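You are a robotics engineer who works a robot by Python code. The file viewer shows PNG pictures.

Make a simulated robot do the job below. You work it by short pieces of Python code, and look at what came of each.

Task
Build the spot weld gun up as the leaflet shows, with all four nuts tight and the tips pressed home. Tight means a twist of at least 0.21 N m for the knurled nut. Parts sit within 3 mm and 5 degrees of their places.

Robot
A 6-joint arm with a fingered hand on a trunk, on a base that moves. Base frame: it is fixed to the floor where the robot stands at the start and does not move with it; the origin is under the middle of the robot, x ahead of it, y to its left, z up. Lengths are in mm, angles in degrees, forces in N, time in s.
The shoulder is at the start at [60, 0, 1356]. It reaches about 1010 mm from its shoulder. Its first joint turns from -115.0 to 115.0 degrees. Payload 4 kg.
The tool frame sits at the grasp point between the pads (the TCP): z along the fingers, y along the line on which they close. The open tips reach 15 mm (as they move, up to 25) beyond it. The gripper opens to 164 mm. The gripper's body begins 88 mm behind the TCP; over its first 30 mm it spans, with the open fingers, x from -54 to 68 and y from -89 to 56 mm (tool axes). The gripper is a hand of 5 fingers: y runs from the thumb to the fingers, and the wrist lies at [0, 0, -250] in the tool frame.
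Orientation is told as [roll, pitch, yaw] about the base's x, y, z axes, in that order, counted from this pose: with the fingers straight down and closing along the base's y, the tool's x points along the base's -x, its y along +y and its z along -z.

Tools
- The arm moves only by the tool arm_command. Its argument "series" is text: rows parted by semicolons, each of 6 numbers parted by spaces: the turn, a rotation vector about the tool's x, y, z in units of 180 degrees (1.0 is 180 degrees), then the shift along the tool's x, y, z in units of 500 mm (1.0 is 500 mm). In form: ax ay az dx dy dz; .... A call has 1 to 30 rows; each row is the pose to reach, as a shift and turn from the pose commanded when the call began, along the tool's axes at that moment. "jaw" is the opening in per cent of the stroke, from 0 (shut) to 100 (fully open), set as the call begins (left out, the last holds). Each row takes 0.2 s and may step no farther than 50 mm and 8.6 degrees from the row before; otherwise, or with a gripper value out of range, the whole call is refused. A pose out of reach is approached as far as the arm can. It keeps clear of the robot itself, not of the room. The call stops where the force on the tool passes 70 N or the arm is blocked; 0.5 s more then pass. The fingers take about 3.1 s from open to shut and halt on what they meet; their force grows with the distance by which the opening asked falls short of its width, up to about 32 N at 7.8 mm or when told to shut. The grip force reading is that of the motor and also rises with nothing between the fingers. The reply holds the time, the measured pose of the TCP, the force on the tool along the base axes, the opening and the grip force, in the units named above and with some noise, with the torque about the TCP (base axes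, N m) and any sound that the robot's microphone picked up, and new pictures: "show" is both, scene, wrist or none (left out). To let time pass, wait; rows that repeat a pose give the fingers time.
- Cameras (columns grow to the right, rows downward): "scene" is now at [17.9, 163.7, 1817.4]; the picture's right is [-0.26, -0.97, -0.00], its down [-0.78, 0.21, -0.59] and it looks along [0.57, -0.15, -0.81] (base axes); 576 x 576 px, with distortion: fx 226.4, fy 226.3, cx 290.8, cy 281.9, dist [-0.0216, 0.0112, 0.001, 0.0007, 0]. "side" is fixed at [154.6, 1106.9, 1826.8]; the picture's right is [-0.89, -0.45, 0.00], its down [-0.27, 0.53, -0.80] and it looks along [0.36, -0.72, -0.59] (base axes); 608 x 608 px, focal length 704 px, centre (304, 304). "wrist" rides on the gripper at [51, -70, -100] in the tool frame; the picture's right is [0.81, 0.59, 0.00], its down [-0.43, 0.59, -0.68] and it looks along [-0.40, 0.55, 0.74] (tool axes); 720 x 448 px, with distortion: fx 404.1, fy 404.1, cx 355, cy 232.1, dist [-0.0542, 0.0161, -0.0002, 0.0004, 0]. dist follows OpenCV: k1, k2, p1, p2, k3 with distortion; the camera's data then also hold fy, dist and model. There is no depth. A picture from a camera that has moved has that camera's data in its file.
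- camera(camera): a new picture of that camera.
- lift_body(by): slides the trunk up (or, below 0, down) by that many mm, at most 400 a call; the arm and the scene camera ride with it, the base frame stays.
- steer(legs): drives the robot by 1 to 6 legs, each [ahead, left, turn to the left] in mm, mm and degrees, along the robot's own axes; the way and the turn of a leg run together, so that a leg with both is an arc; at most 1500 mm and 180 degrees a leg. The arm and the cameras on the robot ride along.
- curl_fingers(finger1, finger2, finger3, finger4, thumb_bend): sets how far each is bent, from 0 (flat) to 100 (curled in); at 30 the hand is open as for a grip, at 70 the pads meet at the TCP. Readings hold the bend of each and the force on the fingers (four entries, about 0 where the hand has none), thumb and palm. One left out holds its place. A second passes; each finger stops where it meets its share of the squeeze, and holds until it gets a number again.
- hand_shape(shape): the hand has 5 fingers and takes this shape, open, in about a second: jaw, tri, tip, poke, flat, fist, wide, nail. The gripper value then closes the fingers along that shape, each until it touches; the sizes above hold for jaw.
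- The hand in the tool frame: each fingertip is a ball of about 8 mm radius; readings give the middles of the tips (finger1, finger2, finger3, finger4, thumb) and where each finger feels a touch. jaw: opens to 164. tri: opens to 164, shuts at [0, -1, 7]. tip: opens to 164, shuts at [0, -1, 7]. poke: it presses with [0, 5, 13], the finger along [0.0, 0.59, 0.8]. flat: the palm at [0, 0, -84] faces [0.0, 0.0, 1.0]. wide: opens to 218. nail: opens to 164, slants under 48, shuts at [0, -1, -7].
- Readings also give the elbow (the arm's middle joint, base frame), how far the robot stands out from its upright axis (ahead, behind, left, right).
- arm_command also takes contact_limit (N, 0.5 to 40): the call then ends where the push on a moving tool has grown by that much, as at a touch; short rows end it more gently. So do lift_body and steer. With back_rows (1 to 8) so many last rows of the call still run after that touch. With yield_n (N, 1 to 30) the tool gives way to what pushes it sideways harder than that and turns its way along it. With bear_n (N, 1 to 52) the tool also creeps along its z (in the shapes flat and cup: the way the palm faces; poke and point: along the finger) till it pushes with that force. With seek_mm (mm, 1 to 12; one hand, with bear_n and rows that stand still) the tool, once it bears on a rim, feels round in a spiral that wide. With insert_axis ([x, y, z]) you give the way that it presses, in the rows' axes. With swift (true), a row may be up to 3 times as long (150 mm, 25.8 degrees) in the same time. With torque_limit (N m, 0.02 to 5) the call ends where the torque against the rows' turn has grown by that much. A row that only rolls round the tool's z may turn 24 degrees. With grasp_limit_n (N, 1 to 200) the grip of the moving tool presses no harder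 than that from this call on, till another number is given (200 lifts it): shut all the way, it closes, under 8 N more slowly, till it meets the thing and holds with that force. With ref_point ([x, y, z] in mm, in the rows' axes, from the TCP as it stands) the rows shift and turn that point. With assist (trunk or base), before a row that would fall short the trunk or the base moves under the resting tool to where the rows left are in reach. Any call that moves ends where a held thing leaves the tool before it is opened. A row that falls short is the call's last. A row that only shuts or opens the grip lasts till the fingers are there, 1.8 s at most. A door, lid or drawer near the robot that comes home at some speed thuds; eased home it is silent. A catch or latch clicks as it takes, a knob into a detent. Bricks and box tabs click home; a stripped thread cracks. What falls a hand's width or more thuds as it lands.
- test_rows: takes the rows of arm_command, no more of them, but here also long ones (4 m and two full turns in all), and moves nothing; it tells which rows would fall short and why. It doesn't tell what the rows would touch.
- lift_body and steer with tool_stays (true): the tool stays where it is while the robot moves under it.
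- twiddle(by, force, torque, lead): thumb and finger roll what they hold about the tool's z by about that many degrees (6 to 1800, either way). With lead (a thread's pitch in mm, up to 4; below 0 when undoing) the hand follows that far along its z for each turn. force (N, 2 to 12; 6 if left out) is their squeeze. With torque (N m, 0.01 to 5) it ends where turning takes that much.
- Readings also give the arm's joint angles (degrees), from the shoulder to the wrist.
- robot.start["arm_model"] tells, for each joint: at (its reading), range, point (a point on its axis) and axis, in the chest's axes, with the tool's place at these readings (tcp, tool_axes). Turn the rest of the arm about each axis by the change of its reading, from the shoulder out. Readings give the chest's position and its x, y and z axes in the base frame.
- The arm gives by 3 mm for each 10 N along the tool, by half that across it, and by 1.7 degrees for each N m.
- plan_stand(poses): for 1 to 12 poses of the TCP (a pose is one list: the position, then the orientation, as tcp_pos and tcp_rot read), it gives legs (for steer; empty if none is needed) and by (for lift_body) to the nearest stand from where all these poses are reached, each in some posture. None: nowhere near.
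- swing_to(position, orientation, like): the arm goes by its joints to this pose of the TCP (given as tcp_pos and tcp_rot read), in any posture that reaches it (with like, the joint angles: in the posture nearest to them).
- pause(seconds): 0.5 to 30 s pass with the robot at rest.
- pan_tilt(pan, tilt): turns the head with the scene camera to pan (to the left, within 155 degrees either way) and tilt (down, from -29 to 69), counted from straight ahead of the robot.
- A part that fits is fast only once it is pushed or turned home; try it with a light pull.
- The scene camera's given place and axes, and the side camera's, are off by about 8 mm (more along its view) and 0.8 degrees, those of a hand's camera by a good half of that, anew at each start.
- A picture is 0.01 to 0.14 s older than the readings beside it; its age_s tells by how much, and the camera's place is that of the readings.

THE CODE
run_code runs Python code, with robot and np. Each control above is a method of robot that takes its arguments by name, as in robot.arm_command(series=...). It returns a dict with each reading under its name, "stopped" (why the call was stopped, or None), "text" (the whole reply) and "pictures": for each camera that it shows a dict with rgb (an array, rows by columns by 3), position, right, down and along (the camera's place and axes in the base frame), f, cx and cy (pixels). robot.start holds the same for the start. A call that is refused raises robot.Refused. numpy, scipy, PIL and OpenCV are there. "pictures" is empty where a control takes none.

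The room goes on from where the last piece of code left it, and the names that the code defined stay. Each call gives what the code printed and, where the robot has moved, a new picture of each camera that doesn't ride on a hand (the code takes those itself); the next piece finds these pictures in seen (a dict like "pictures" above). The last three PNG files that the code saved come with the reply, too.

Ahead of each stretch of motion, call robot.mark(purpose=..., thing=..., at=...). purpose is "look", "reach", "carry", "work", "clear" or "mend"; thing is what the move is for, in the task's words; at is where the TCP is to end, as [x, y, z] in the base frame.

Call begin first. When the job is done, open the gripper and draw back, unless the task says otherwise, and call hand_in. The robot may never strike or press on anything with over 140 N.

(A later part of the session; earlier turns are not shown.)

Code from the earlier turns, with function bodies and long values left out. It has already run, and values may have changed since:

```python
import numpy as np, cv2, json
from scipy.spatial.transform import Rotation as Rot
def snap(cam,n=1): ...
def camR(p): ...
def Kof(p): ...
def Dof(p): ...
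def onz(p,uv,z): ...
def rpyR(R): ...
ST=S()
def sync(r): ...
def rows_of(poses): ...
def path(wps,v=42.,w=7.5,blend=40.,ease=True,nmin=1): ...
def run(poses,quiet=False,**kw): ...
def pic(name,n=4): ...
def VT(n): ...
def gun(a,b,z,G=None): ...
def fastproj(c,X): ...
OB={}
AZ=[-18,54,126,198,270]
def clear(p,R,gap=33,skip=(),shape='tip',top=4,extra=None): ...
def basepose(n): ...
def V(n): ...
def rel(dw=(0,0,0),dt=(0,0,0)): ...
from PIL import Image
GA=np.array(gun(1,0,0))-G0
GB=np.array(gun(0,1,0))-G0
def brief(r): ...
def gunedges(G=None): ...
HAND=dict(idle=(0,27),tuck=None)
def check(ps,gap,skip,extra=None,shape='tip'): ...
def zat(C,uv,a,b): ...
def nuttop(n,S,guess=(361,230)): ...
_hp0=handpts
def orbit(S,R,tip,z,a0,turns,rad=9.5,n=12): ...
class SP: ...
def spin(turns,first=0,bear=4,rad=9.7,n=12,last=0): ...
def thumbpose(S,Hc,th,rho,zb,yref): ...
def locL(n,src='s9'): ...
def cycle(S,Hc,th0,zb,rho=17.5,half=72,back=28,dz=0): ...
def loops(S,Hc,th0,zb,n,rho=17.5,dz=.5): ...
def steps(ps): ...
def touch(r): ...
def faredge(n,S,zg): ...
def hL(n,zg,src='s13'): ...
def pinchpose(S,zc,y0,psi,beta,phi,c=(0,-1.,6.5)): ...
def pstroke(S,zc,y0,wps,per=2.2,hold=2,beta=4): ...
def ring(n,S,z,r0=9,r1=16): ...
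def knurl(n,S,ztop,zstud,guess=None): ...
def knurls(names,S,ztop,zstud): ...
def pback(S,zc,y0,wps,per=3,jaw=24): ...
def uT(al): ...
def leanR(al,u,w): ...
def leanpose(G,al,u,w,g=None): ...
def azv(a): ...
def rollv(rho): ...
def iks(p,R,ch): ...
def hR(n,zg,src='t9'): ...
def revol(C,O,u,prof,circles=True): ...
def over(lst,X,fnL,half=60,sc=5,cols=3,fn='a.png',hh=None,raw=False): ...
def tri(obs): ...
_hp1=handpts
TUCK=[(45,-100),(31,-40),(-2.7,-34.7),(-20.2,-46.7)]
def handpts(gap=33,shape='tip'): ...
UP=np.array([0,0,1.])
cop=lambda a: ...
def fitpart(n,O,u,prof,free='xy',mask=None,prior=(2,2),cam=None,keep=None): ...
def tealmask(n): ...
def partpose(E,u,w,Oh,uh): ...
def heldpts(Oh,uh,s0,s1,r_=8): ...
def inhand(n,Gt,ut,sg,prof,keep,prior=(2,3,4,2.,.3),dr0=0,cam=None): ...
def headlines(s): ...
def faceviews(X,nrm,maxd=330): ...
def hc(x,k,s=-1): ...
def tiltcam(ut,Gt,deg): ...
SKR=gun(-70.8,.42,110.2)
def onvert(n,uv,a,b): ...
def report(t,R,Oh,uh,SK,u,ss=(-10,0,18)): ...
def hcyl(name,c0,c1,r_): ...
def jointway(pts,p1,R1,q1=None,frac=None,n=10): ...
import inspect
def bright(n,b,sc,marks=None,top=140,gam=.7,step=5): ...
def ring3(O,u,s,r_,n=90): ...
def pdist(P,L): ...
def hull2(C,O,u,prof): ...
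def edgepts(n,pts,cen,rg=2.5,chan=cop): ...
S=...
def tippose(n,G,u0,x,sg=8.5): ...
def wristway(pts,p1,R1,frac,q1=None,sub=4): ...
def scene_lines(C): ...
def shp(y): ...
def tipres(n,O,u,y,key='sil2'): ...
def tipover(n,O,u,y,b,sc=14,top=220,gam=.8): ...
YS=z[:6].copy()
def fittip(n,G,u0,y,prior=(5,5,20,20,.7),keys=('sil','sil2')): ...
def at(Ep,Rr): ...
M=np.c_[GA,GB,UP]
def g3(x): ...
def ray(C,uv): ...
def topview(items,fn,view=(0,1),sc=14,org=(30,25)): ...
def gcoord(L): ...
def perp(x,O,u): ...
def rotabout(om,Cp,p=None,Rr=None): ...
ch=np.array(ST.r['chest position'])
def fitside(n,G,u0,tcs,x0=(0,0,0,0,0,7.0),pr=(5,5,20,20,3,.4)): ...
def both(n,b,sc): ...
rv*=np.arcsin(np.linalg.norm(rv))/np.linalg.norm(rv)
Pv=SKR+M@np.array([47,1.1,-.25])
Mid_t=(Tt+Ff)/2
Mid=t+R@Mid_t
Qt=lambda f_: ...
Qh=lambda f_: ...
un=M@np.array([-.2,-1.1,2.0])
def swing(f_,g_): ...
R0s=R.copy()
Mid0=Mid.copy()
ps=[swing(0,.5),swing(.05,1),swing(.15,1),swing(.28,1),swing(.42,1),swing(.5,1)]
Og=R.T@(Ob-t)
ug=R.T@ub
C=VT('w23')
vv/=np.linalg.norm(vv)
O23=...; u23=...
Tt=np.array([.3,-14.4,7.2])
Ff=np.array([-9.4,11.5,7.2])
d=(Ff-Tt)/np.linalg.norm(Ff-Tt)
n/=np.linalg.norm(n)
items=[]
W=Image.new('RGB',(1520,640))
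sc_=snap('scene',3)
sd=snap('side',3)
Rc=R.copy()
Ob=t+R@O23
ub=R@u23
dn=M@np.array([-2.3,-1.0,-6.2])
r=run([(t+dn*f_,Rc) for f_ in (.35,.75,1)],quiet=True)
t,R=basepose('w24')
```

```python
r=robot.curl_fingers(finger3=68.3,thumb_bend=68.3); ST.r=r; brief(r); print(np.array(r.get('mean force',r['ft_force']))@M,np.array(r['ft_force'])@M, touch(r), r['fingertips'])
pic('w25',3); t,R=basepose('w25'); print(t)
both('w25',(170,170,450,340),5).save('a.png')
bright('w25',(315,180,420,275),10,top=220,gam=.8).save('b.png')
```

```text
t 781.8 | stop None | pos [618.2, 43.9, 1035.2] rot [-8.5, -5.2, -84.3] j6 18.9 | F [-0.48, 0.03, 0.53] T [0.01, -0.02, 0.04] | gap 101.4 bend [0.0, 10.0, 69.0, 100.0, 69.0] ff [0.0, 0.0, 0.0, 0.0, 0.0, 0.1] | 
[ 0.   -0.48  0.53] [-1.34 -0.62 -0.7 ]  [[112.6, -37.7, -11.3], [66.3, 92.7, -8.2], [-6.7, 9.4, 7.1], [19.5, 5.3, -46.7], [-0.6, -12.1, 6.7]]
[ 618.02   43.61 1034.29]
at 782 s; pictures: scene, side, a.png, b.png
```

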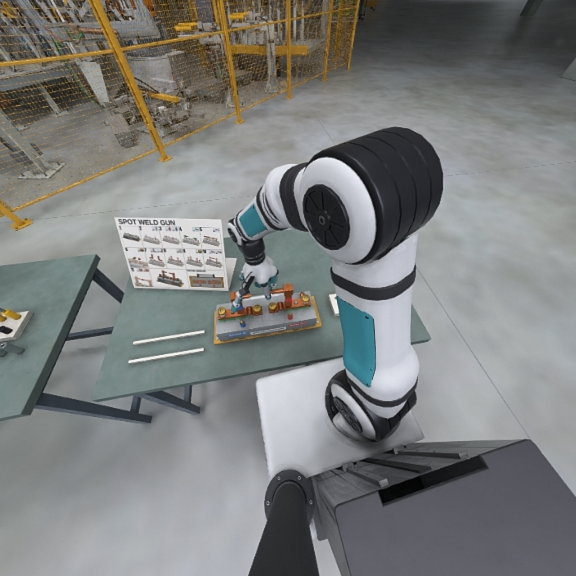

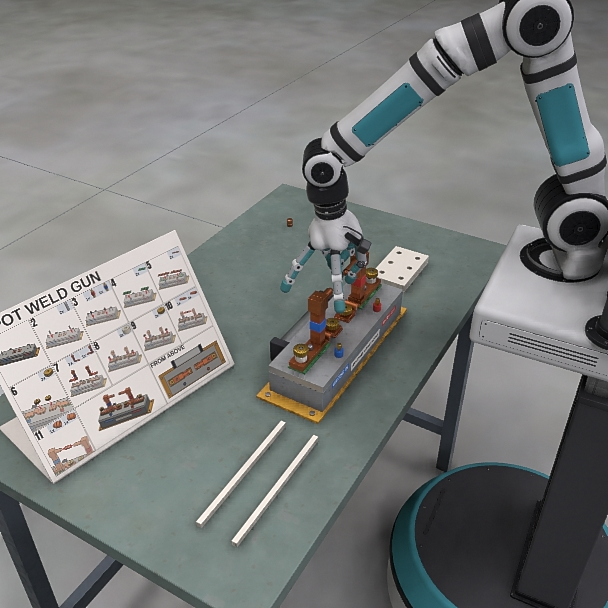

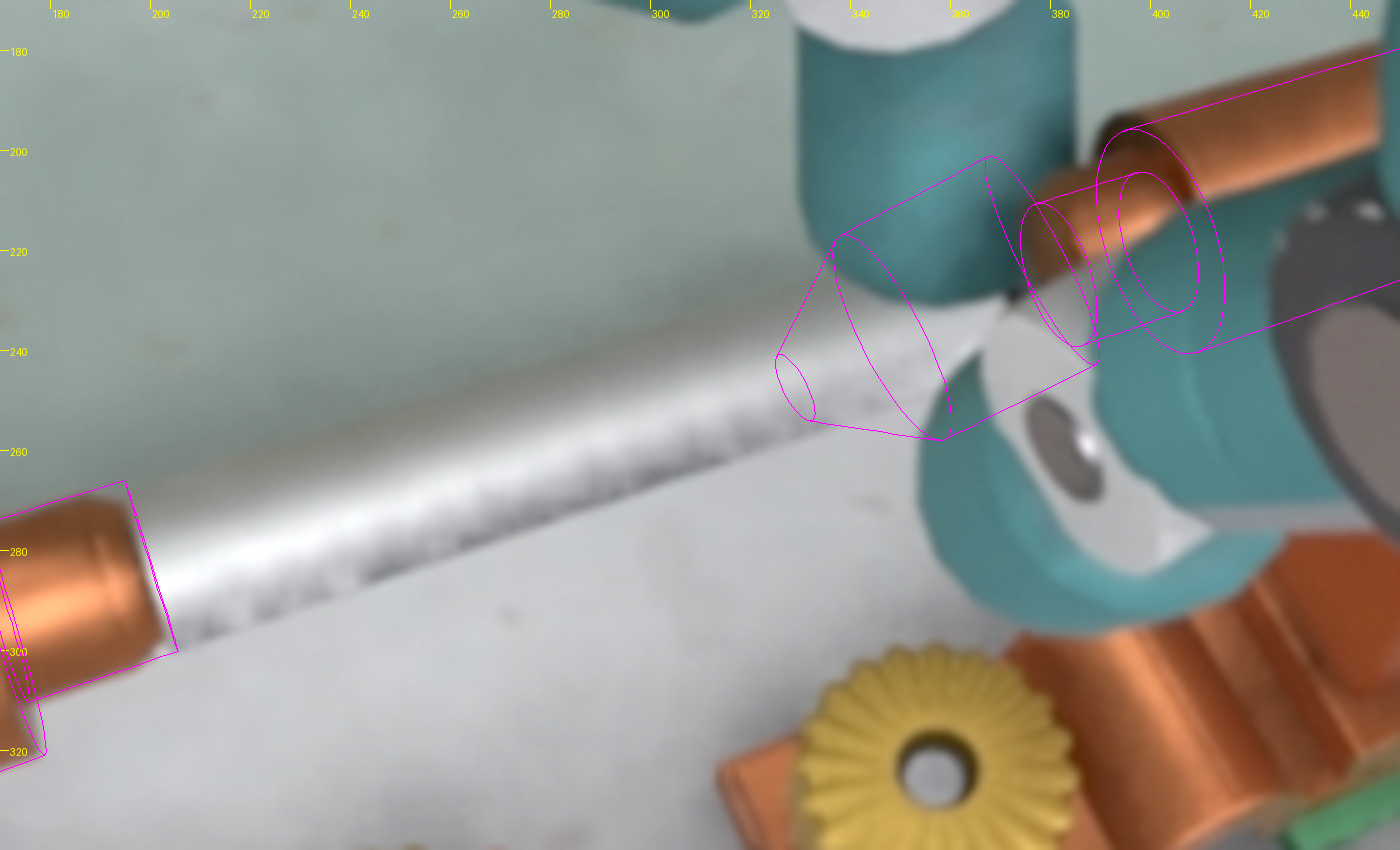

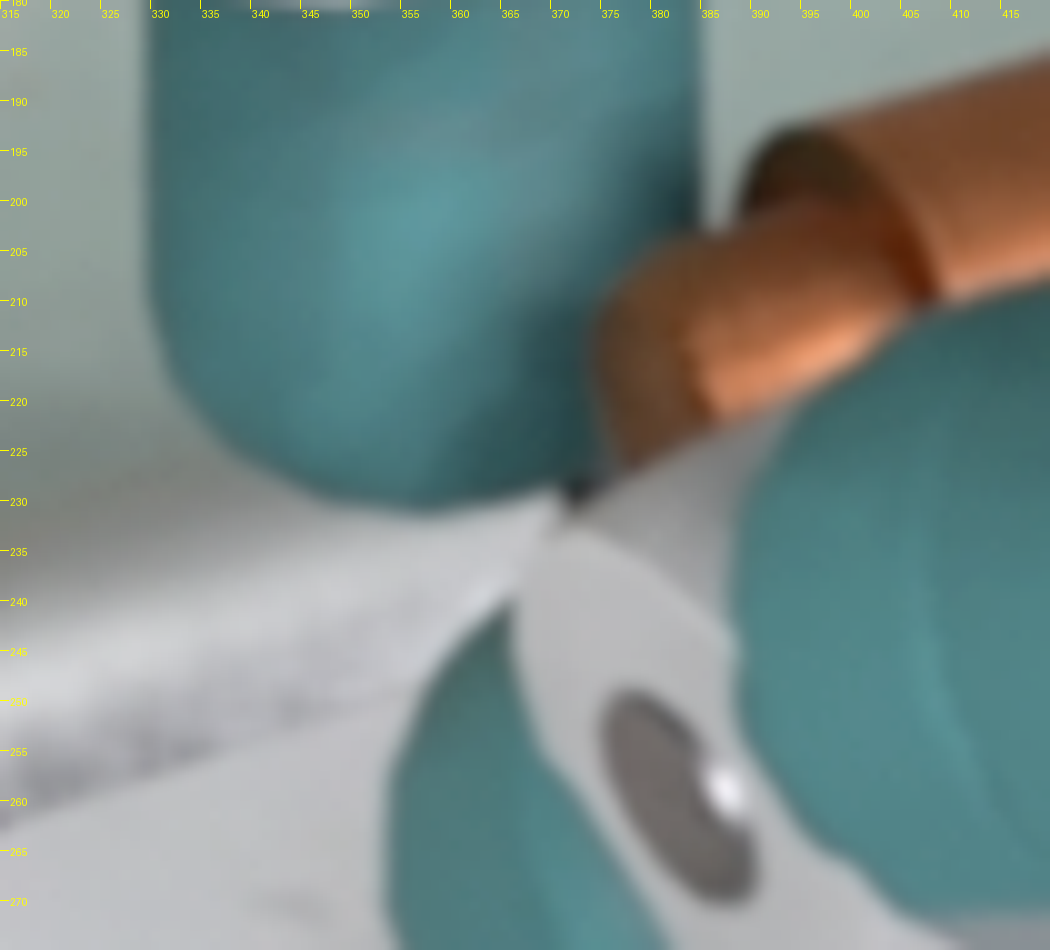

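```python
print(r['text'])
sd=snap('side',4); sn=snap('scene',4)
Image.fromarray(sd['rgb'][170:560,150:540]).resize((1365,1365),Image.BICUBIC).save('a.png')
Image.fromarray(sn['rgb'][210:410,150:450]).resize((1500,1000),Image.BICUBIC).save('b.png')
Image.fromarray(V('w25')['rgb']).resize((1440,896),Image.BICUBIC).save('c.png')
```

```text
t: 781.8
tcp_pos: [618.2, 43.9, 1035.2]
tcp_rot: [-8.5, -5.2, -84.3]
ft_force: [-0.7, -1.3, -0.7]
mean force: [-0.48, 0.03, 0.53]
torque: [0.01, -0.02, 0.04]
finger_gap: 101.4
gripper_force: 0.0
shape: fingers
bend: [0.0, 10.0, 69.0, 100.0, 69.0]
finger forces: [0.0, 0.0, 0.0, 0.0, 0.0, 0.1]
fingertips: [[112.6, -37.7, -11.3], [66.3, 92.7, -8.2], [-6.7, 9.4, 7.1], [19.5, 5.3, -46.7], [-0.6, -12.1, 6.7]]
joint angles: [-21.8, 15.2, 0.0, 118.9, -3.0, 55.4, 18.9]
elbow: [354.1, -50.5, 1535.5]
trunk travel left (down, up): [-733.0, 257.0]
robot x, y, heading: [174.7, -103.7, 0.4]
stands out: [541.0, 349.0, 308.0, 308.0]
chest position: [178.2, -101.1, 1205.0]
chest axes: [[1.0, 0.0092, -0.001], [-0.0092, 1.0, -0.0014], [0.001, 0.0014, 1.0]]
head pan, tilt: [-14.9, 53.9]
at 782 s; pictures: a.png, b.png, c.png
```

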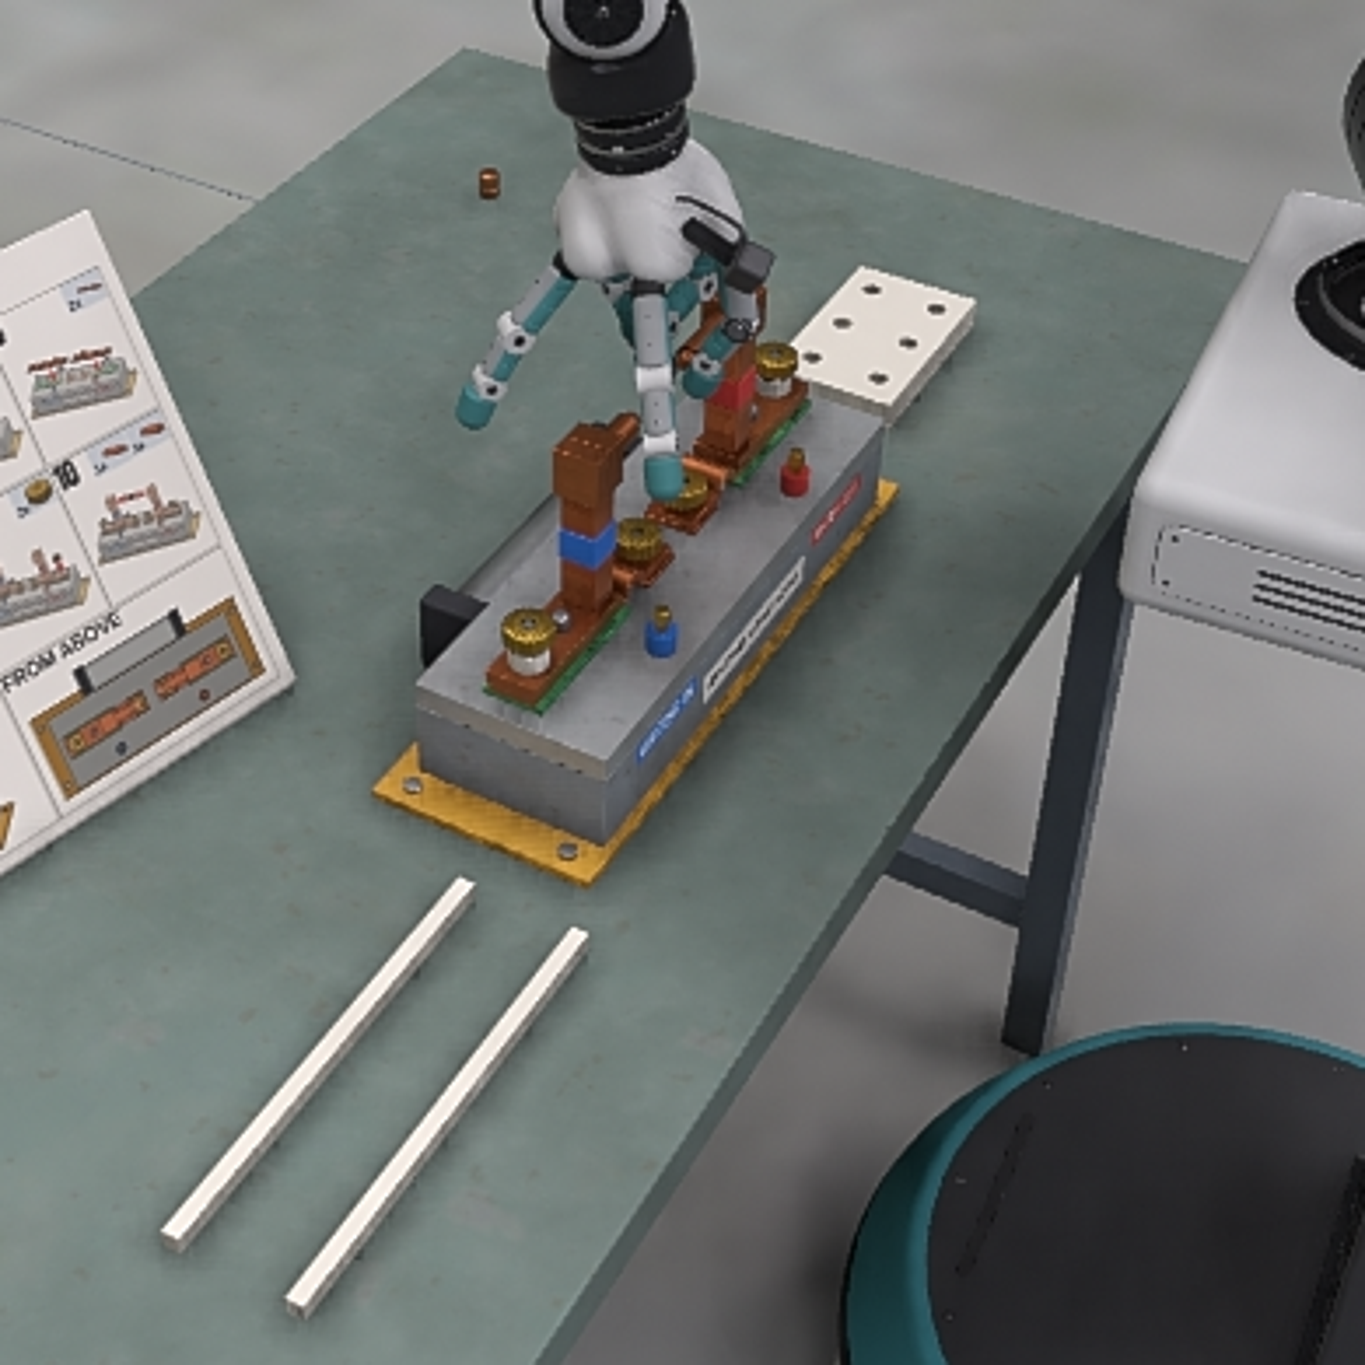

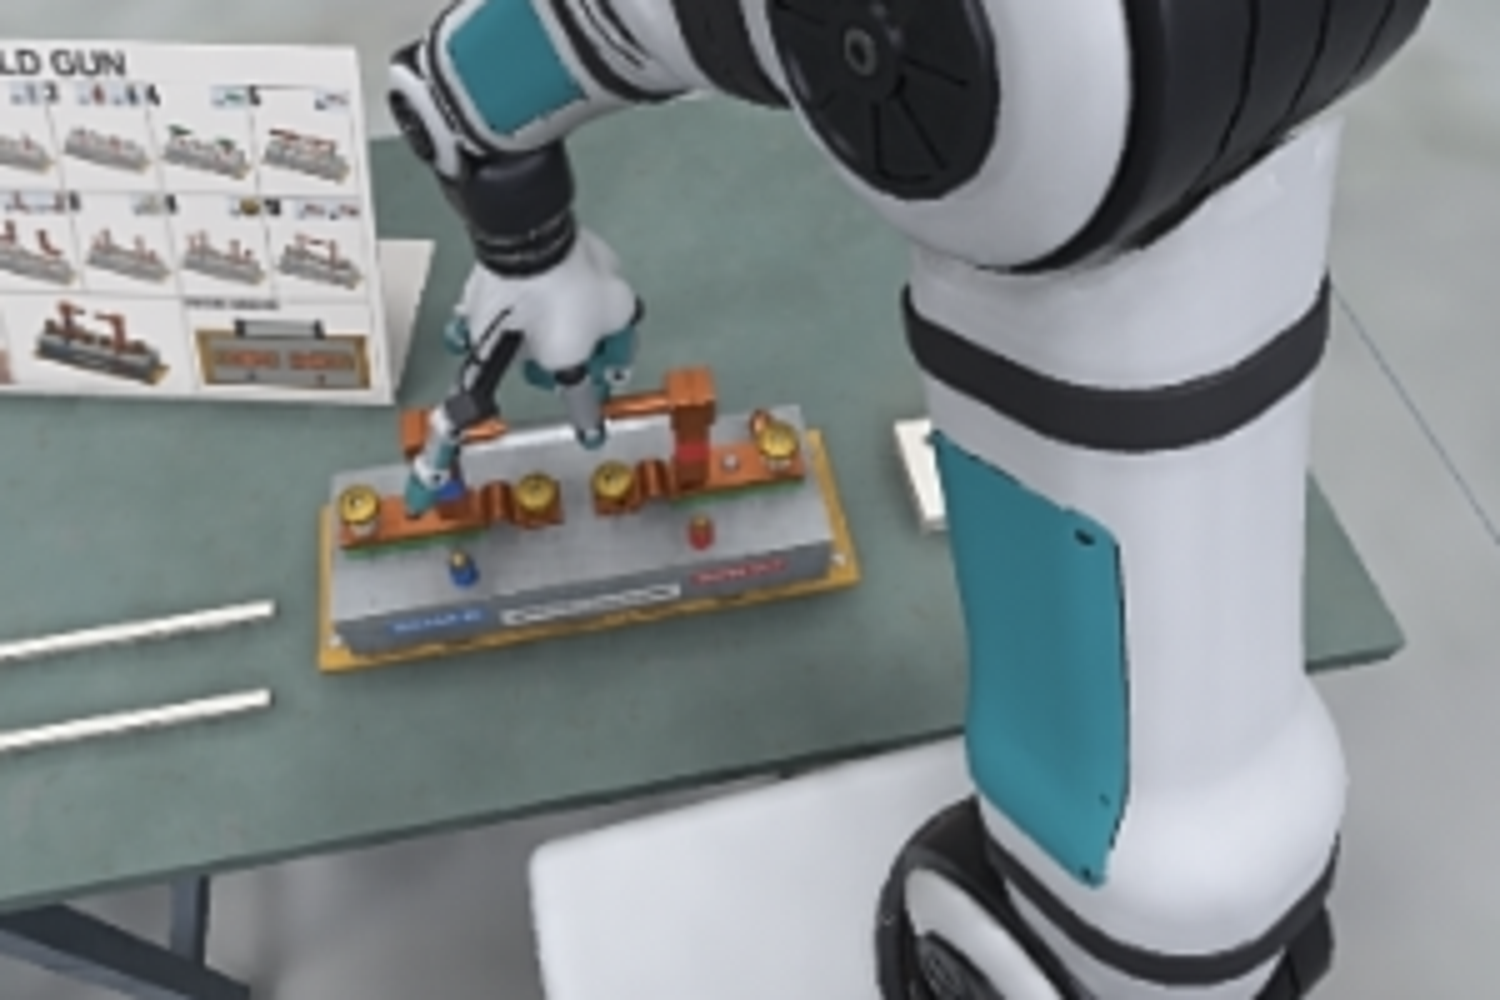

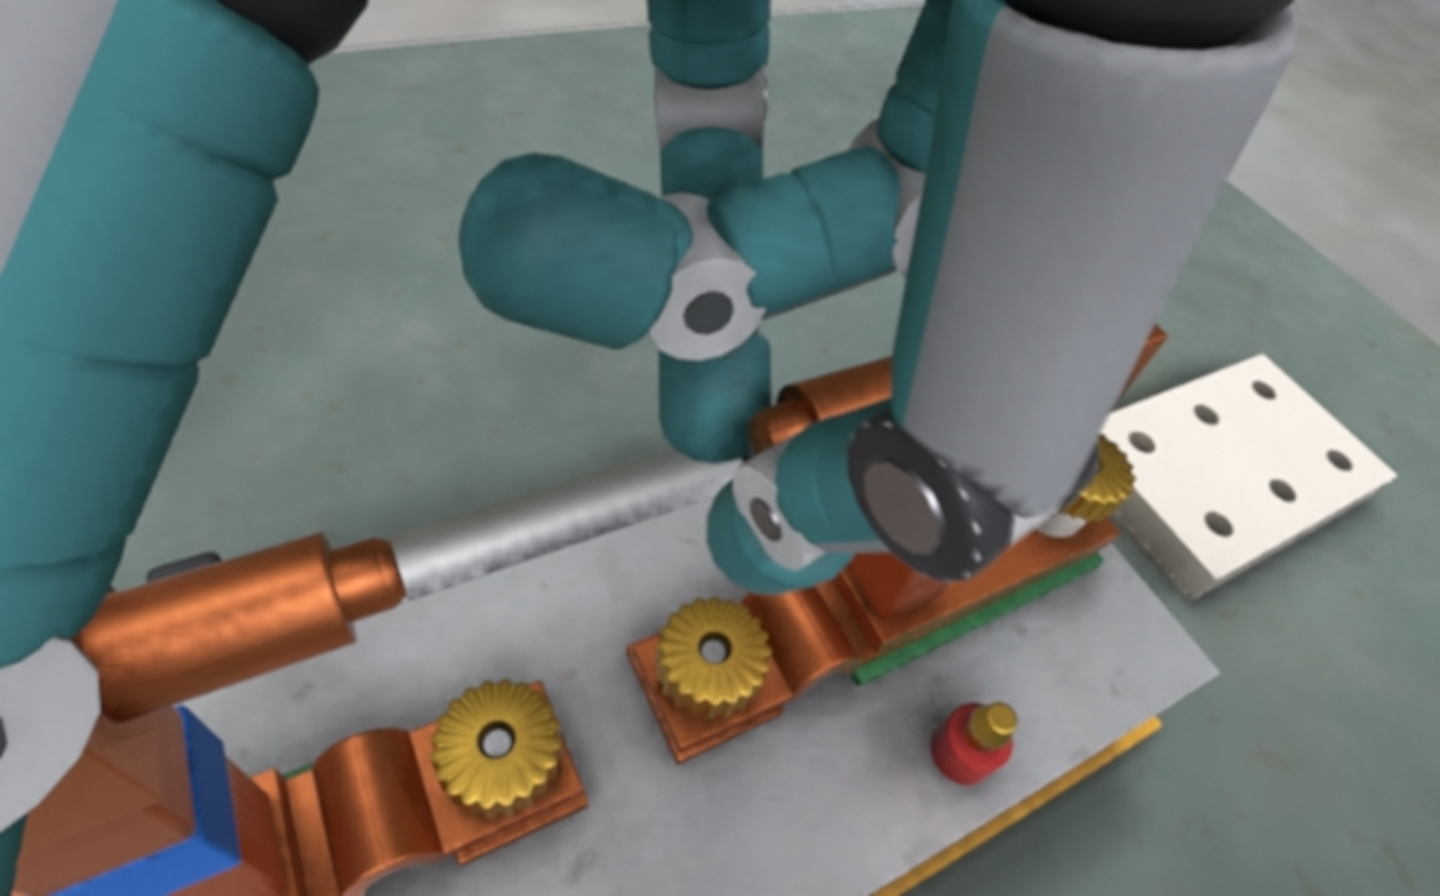

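```python
s0=seen['scene']['rgb'] if 'scene' in seen else sn['rgb']
r=robot.pause(seconds=0.5); ST.r=r; print(r['t'],r.get('heard'))
s2=snap('scene',6)
W=Image.new('RGB',(1500,500))
for i,a in enumerate((s0,sn['rgb'],s2['rgb'])): W.paste(Image.fromarray(a[270:320,280:330]).resize((500,500),Image.BICUBIC),(500*i,0))
W.save('a.png')
Image.fromarray(s2['rgb'][210:410,150:450]).resize((1500,1000),Image.BICUBIC).save('b.png')
```

```text
782.6 None
at 783 s; pictures: scene, side, a.png, b.png
```

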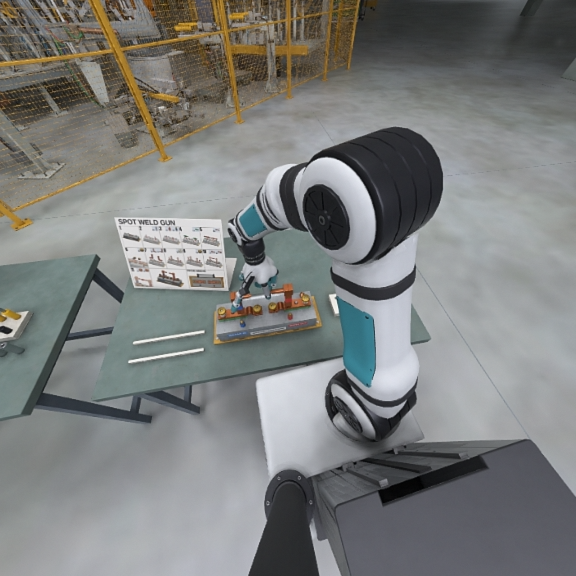

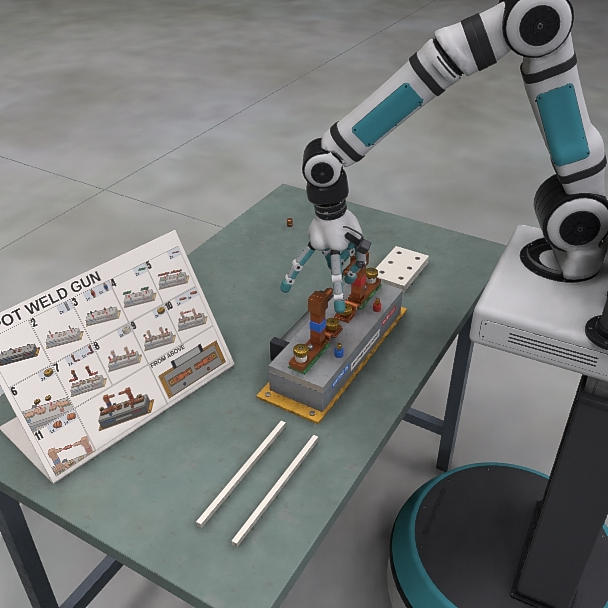

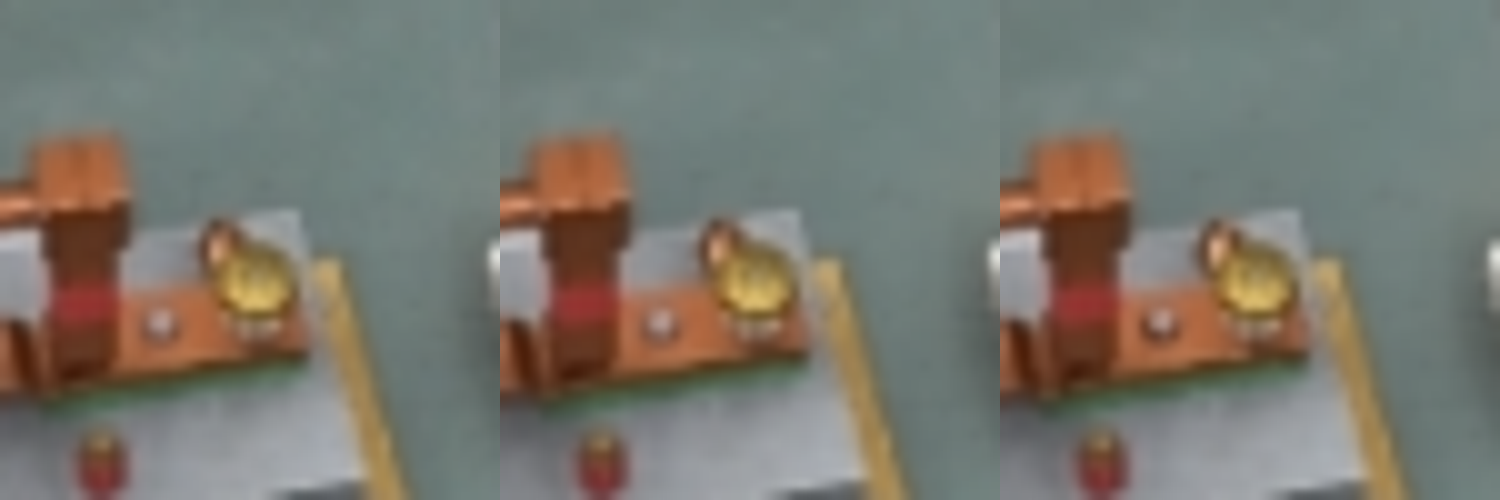

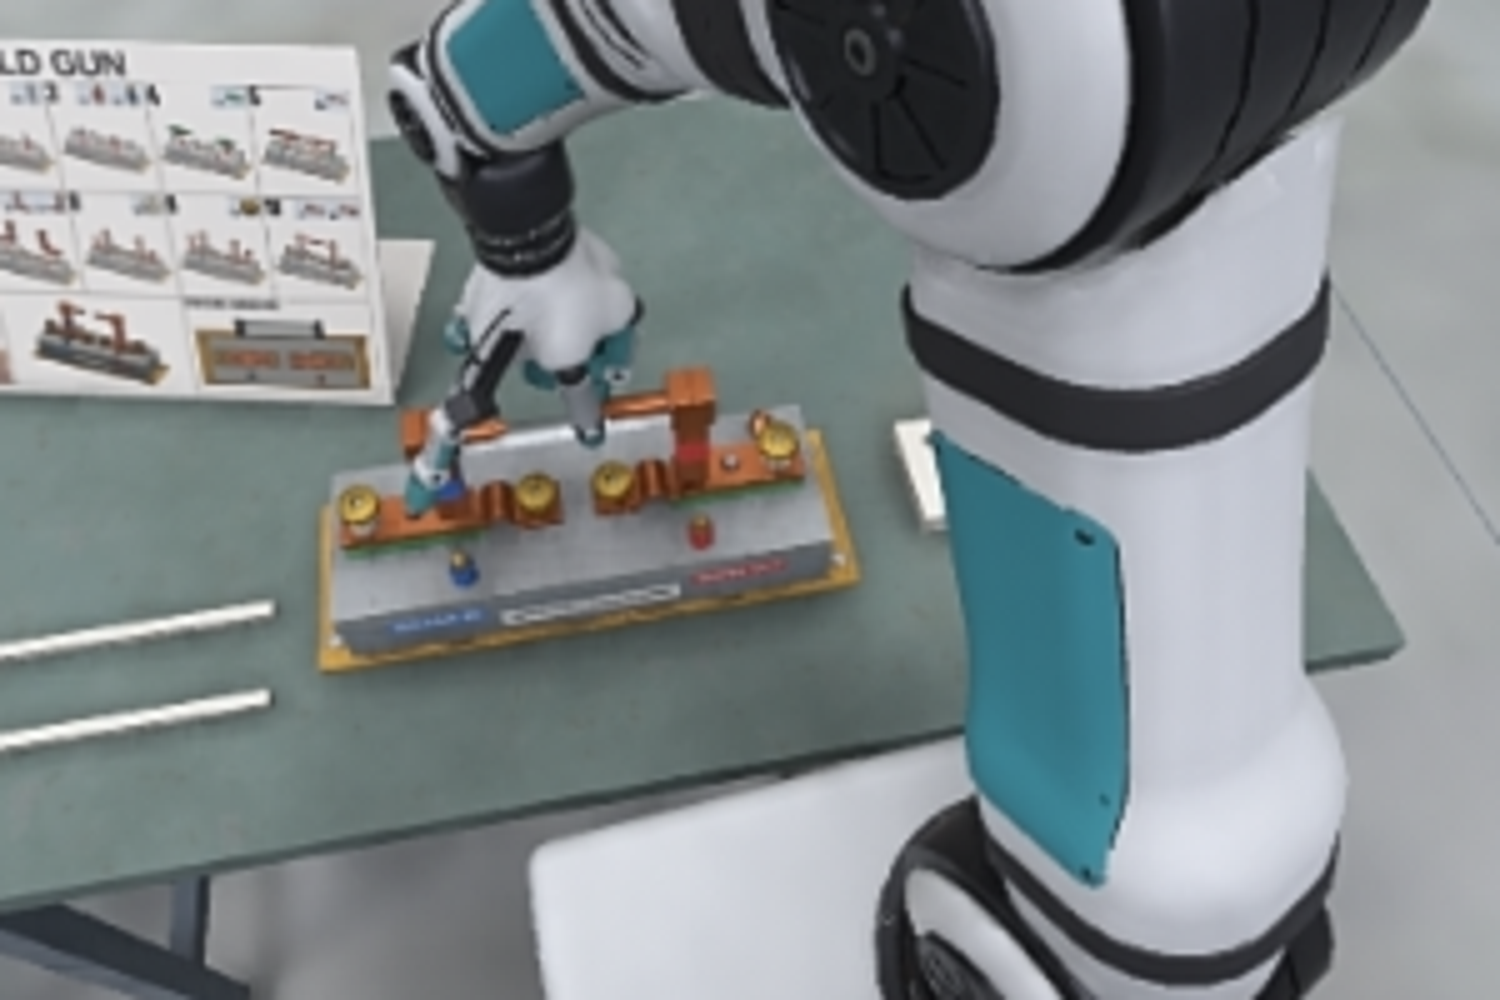

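```python
G0=gun(0,0,0); print(G0, (SKR-G0)@M)
for k in ('gun','aircyl','aRfoot','aRpost','aRhead','nutoR','bushR','plateR','dowR','holder','shankR'):
    o=OB[k]; print(k,o[0],np.round((np.array(o[1])-G0)@M,1),[np.round(x,1) for x in o[2:3]],[x for x in o[3:] if np.ndim(x)==0])
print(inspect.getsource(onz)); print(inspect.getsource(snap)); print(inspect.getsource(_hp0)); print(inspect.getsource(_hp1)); print(AZ,TUCK)
a=onz(s2,(302,294.5),G0[2]+8); b_=onz(s2,(305.5,298.3),G0[2]+36); print((a-G0)@M,(b_-G0)@M)
```

```text
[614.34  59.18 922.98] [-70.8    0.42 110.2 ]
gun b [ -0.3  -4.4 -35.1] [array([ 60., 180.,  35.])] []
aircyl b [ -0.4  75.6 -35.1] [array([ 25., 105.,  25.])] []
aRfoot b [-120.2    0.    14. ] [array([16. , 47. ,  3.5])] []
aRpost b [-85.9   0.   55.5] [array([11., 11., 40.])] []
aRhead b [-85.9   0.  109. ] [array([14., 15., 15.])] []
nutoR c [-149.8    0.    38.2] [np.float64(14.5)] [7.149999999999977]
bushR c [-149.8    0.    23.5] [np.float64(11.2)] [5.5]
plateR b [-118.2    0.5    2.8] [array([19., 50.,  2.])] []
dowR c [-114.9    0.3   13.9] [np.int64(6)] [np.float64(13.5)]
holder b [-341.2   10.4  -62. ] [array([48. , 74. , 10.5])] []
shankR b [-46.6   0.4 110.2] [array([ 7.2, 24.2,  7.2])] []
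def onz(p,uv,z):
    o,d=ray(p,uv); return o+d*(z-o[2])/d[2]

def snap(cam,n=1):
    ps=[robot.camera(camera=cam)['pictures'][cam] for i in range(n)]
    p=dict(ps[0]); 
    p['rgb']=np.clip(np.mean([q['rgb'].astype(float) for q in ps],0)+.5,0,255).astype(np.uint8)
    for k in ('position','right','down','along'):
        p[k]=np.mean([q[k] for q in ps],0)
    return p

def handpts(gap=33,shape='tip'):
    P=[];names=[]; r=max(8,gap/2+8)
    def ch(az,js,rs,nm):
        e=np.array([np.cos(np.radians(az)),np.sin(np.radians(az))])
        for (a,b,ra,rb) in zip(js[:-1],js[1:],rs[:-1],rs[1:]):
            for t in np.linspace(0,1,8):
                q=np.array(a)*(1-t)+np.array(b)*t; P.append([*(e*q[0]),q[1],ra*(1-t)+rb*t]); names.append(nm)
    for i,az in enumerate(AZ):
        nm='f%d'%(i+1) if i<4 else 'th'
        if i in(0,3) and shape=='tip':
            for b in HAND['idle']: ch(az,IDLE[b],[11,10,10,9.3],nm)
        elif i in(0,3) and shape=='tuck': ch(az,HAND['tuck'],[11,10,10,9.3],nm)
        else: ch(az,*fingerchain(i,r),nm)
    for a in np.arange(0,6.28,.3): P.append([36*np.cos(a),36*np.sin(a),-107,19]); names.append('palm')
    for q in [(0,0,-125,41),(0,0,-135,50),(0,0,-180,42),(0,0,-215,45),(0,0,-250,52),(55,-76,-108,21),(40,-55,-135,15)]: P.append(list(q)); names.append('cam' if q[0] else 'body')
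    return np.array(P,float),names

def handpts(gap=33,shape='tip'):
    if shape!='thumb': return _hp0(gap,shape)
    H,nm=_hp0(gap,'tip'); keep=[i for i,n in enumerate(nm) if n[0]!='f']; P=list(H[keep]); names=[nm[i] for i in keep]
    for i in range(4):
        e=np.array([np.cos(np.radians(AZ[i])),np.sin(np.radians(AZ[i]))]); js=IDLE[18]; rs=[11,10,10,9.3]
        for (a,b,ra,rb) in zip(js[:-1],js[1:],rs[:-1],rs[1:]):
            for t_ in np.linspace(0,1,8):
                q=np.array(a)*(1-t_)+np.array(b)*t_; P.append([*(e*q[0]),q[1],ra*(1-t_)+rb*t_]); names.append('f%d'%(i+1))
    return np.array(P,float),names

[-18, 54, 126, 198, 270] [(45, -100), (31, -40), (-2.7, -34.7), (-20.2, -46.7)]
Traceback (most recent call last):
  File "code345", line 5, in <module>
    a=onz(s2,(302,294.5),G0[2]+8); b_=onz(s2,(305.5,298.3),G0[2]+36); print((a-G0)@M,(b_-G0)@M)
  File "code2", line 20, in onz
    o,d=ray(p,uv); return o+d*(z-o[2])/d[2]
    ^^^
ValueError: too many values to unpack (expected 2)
at 783 s; pictures: none, as the robot has not moved
```

```python
names=['ray','S','M','perp','both','swing','bright','topview','g3','pdist','ring3','hull2','shp','at','edgepts','tippose','Fc','Fn','U0','GG','TC','OM','un','Mid','rotabout','gcoord']
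import types
def ray(p,uv):
    x=cv2.undistortPointsIter(np.array([[uv]],float),Kof(p),Dof(p),None,None,(3,50,1e-9))[0,0]
    d=camR(p)@np.array([x[0],x[1],1.]); return np.array(p['position'],float),d/np.linalg.norm(d)
a=onz(s2,(301.9,294.6),G0[2]+8); b_=onz(s2,(305.4,298.0),G0[2]+45.3); c_=onz(s2,(296,302.3),G0[2]+27)
print((a-G0)@M,(b_-G0)@M,(c_-G0)@M)
Tg=(a-G0)@M-(((b_-G0)@M-[-149.8,0,45.3])+((c_-G0)@M-[-114.9,.3,27]))/2; print('tip',Tg)
print(HAND)
```

```text
[-153.94   37.01    8.  ] [-156.34   -2.95   45.3 ] [-121.75   -3.5    27.  ]
tip [-147.24   40.38    8.  ]
{'idle': (0, 27), 'tuck': None}
at 783 s; pictures: none, as the robot has not moved
```

```python
DP=np.array([-.24,.97,0.]); DP/=np.linalg.norm(DP)     # pinch line, thumb -> finger 3
XP=np.cross(DP,[0,0,1.])                                # across the pinch, toward the spread fingers
GP=np.array([-3.2,-1.2,7.6])
def pinchpose(Gw,az,lean,side=0.):
    "two-finger pinch at Gw; az: heading of XP in the base; lean: wrist toward XP (deg); side: wrist toward finger 3"
    x=azv(az); zt=-UP; d=np.cross(zt,x); R_=np.c_[x,d,zt]@np.c_[XP,DP,[0,0,1.]].T
    R_=Rot.from_rotvec(np.cross(UP,d)*np.radians(side)).as_matrix()@Rot.from_rotvec(np.cross(UP,x)*np.radians(lean)).as_matrix()@R_
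    return Gw-R_@GP,R_
Gw=gun(-147,40,8.3); ch=np.array(ST.r['chest position'])
for az in (177,-3):
  for lean in (-40,-25,-10,0,10,25,40):
    for side in (-12,0,12):
        p,Rr=pinchpose(Gw,az,lean,side); c=clear(p,Rr,25,('gun',),'two',3); g=clear(p,Rr,25,[k for k in OB if k!='gun'],'two',1); qq=iks(p,Rr,ch)
        if c[0][0]>2: print(az,lean,side,rpyR(Rr).round(),c[:2],g,None if qq is None else (round(qq[0]),qq[1].round()))
```

```text
Traceback (most recent call last):
  File "code348", line 9, in <module>
    Gw=gun(-147,40,8.3); ch=np.array(ST.r['chest position'])
  File "code14", line 32, in gun
    G=G or GP;t=np.radians(G['yaw']); return np.array([G['x']-a*np.sin(t)+b*np.cos(t),G['y']+a*np.cos(t)+b*np.sin(t),G['z']+z])
                           ~^^^^^^^
IndexError: only integers, slices (`:`), ellipsis (`...`), numpy.newaxis (`None`) and integer or boolean arrays are valid indices
at 783 s; pictures: none, as the robot has not moved
```

```python
GPIN=GP.copy()
GP=dict(x=G0[0],y=G0[1],z=G0[2],yaw=np.degrees(np.arctan2(GB[1],GB[0]))); print(GP,gun(-70.8,.42,110.2)-SKR)
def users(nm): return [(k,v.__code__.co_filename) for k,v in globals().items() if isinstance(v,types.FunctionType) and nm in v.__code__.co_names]
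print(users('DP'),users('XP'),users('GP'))
def pinchpose(Gw,az,lean,side=0.):
    "two-finger pinch at Gw; az: heading of XP in the base; lean: wrist toward XP (deg); side: wrist toward finger 3"
    x=azv(az); zt=-UP; d=np.cross(zt,x); R_=np.c_[x,d,zt]@np.c_[XP,DP,[0,0,1.]].T
    R_=Rot.from_rotvec(np.cross(UP,d)*np.radians(side)).as_matrix()@Rot.from_rotvec(np.cross(UP,x)*np.radians(lean)).as_matrix()@R_
    return Gw-R_@GPIN,R_
Gw=gun(-147,40,8.3); ch=np.array(ST.r['chest position'])
for az in (177,-3):
  for lean in (-40,-25,-10,0,10,25,40):
    for side in (-12,0,12):
        p,Rr=pinchpose(Gw,az,lean,side); c=clear(p,Rr,25,('gun',),'two',3); g=clear(p,Rr,25,[k for k in OB if k!='gun'],'two',1); qq=iks(p,Rr,ch)
        if c[0][0]>2: print(az,lean,side,rpyR(Rr).round(),c[:2],g,None if qq is None else (round(qq[0]),qq[1].round()))
```

```text
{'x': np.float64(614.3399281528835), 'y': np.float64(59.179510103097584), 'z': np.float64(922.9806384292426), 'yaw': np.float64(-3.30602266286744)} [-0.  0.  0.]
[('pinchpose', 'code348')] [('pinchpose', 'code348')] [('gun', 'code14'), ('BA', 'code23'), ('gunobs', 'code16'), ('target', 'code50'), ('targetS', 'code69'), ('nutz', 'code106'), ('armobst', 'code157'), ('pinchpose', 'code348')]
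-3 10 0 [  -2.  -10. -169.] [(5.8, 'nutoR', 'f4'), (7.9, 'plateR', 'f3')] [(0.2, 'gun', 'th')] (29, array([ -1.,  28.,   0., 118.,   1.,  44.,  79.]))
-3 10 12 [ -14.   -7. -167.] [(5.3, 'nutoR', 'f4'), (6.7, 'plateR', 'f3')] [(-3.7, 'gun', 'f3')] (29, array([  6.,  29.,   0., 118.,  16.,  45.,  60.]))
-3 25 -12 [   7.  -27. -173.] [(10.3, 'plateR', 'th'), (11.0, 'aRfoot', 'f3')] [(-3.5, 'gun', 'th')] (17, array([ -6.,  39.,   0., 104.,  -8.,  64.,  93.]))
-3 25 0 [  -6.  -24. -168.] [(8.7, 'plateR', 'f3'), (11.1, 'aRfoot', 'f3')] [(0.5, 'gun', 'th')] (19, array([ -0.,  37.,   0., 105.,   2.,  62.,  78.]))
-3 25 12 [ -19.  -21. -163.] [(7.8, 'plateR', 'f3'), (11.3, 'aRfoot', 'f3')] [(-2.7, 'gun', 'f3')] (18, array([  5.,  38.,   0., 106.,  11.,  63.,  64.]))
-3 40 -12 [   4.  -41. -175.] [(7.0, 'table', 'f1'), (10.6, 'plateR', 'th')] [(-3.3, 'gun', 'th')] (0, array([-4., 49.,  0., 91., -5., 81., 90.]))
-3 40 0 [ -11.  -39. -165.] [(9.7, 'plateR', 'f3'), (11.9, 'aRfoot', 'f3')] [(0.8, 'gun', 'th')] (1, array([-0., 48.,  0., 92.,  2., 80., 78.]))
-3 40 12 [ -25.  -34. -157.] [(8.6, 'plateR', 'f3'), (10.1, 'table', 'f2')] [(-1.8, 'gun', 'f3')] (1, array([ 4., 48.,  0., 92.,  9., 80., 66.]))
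at 783 s; pictures: none, as the robot has not moved
```

```python
sync(ST.r)
p1,R1=pinchpose(Gw+UP*55+GB*12,-3,25)
wp,q1=wristway([rel((6,0,45)),rel((70,-60,60)),p1+UP*50+GB*25],p1,R1,frac=(.02,.5,.95))
ps=path(wp,v=36,w=7.3,blend=50); print(steps(ps)); c,ok=check(ps[1:],30,(),shape='two')
print([clear(p,Rr,30,(),'two',1) for p,Rr in ps])
print(robot.test_rows(series=rows_of(ps))['text'])
```

```text
6.9903719001811595
14 rows [(0.7, 'shankR', 'th', 0), (15.8, 'aLhead', 'f1', 0), (27.6, 'shankL', 'f1', 0), (32.9, 'aLpost', 'f1', 0), (32.9, 'nutoR', 'f3', 13)] | ik True min [-21.   9.   0. 103.  -3.  56.  22.] max [ -0.  33.   0. 119.   2.  69.  79.]
[[(3.7, 'shankR', 'th')], [(25.3, 'shankR', 'th')], [(28.8, 'shankR', 'th')], [(32.2, 'shankR', 'th')], [(38.5, 'shankR', 'th')], [(43.2, 'aRhead', 'th')], [(49.6, 'aRhead', 'th')], [(50.1, 'aRhead', 'th')], [(46.9, 'aRhead', 'th')], [(45.5, 'aRhead', 'th')], [(45.9, 'aRhead', 'th')], [(48.6, 'aRhead', 'th')], [(50.4, 'aRhead', 'th')], [(39.4, 'aRhead', 'th')], [(32.9, 'nutoR', 'f3')]]
every row is in reach
fingertips at the last pose, as now bent (base frame): [[761.0, -34.0, 959.0], [742.0, -169.0, 962.0], [656.0, -103.0, 988.0], [702.0, -95.0, 1025.0], [658.0, -80.0, 986.0]]
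at 783 s; pictures: scene, side
```

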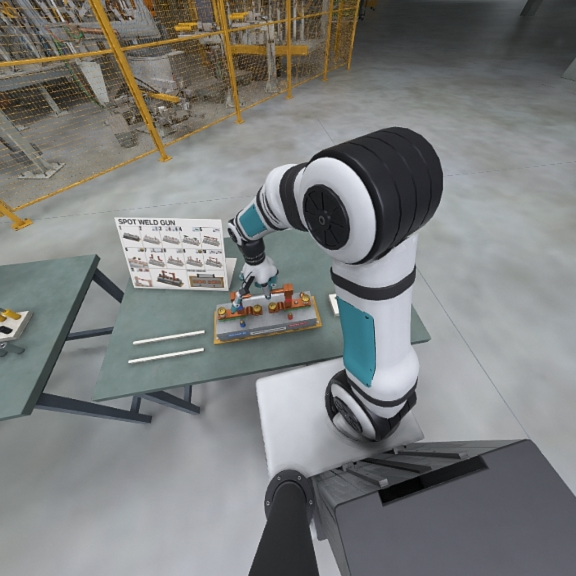

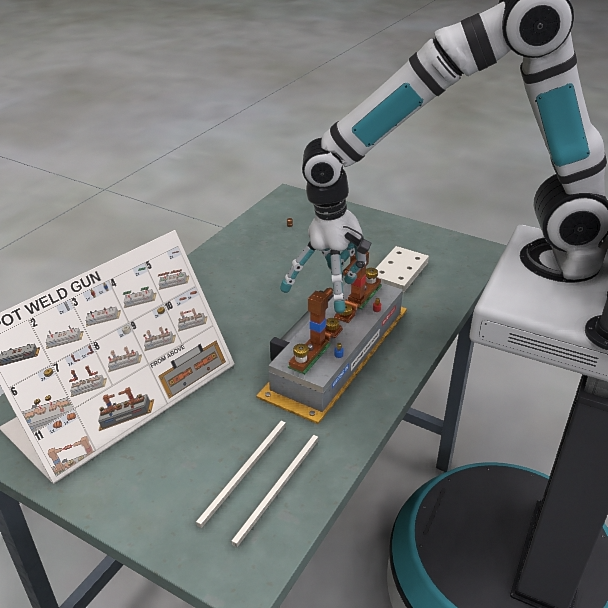

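```python
robot.mark(purpose='mend',thing='pointed tip',at=list(np.round(p1,1)))
r=robot.curl_fingers(finger1=5,finger2=5,finger3=62.5,finger4=100,thumb_bend=62.5); ST.r=r
r=run(ps,quiet=True); brief(r); print(r['fingertips'])
pic('x1'); t,R=basepose('x1'); print(t,ST.p)
Image.fromarray(V('x1')['rgb']).resize((1440,896),Image.BICUBIC).save('a.png')
u_=fastproj(V('x1'),Gw)[0]; bx=(int(u_[0])-50,int(u_[1])-45,int(u_[0])+50,int(u_[1])+45); bright('x1',bx,10,top=220,gam=.8).save('b.png')
```

```text
t 786.9 | stop None | pos [662.9, -90.9, 991.8] rot [-6.4, -24.3, -167.8] j6 78.8 | F [0.1, 0.6, 0.7] T [0.02, 0.02, 0.0] | gap 97.9 bend [3.0, 4.0, 62.0, 100.0, 62.0] ff [0.1, 0.0, 0.0, 0.0, 0.0, 0.1] | 
[[110.6, -35.5, -9.1], [69.0, 95.5, -10.2], [-14.5, 19.7, 7.2], [19.5, 5.3, -46.7], [0.9, -24.4, 7.3]]
[662.77 -91.33 990.85] [664.04 -91.3  991.73]
at 787 s; pictures: scene, side, a.png, b.png
```

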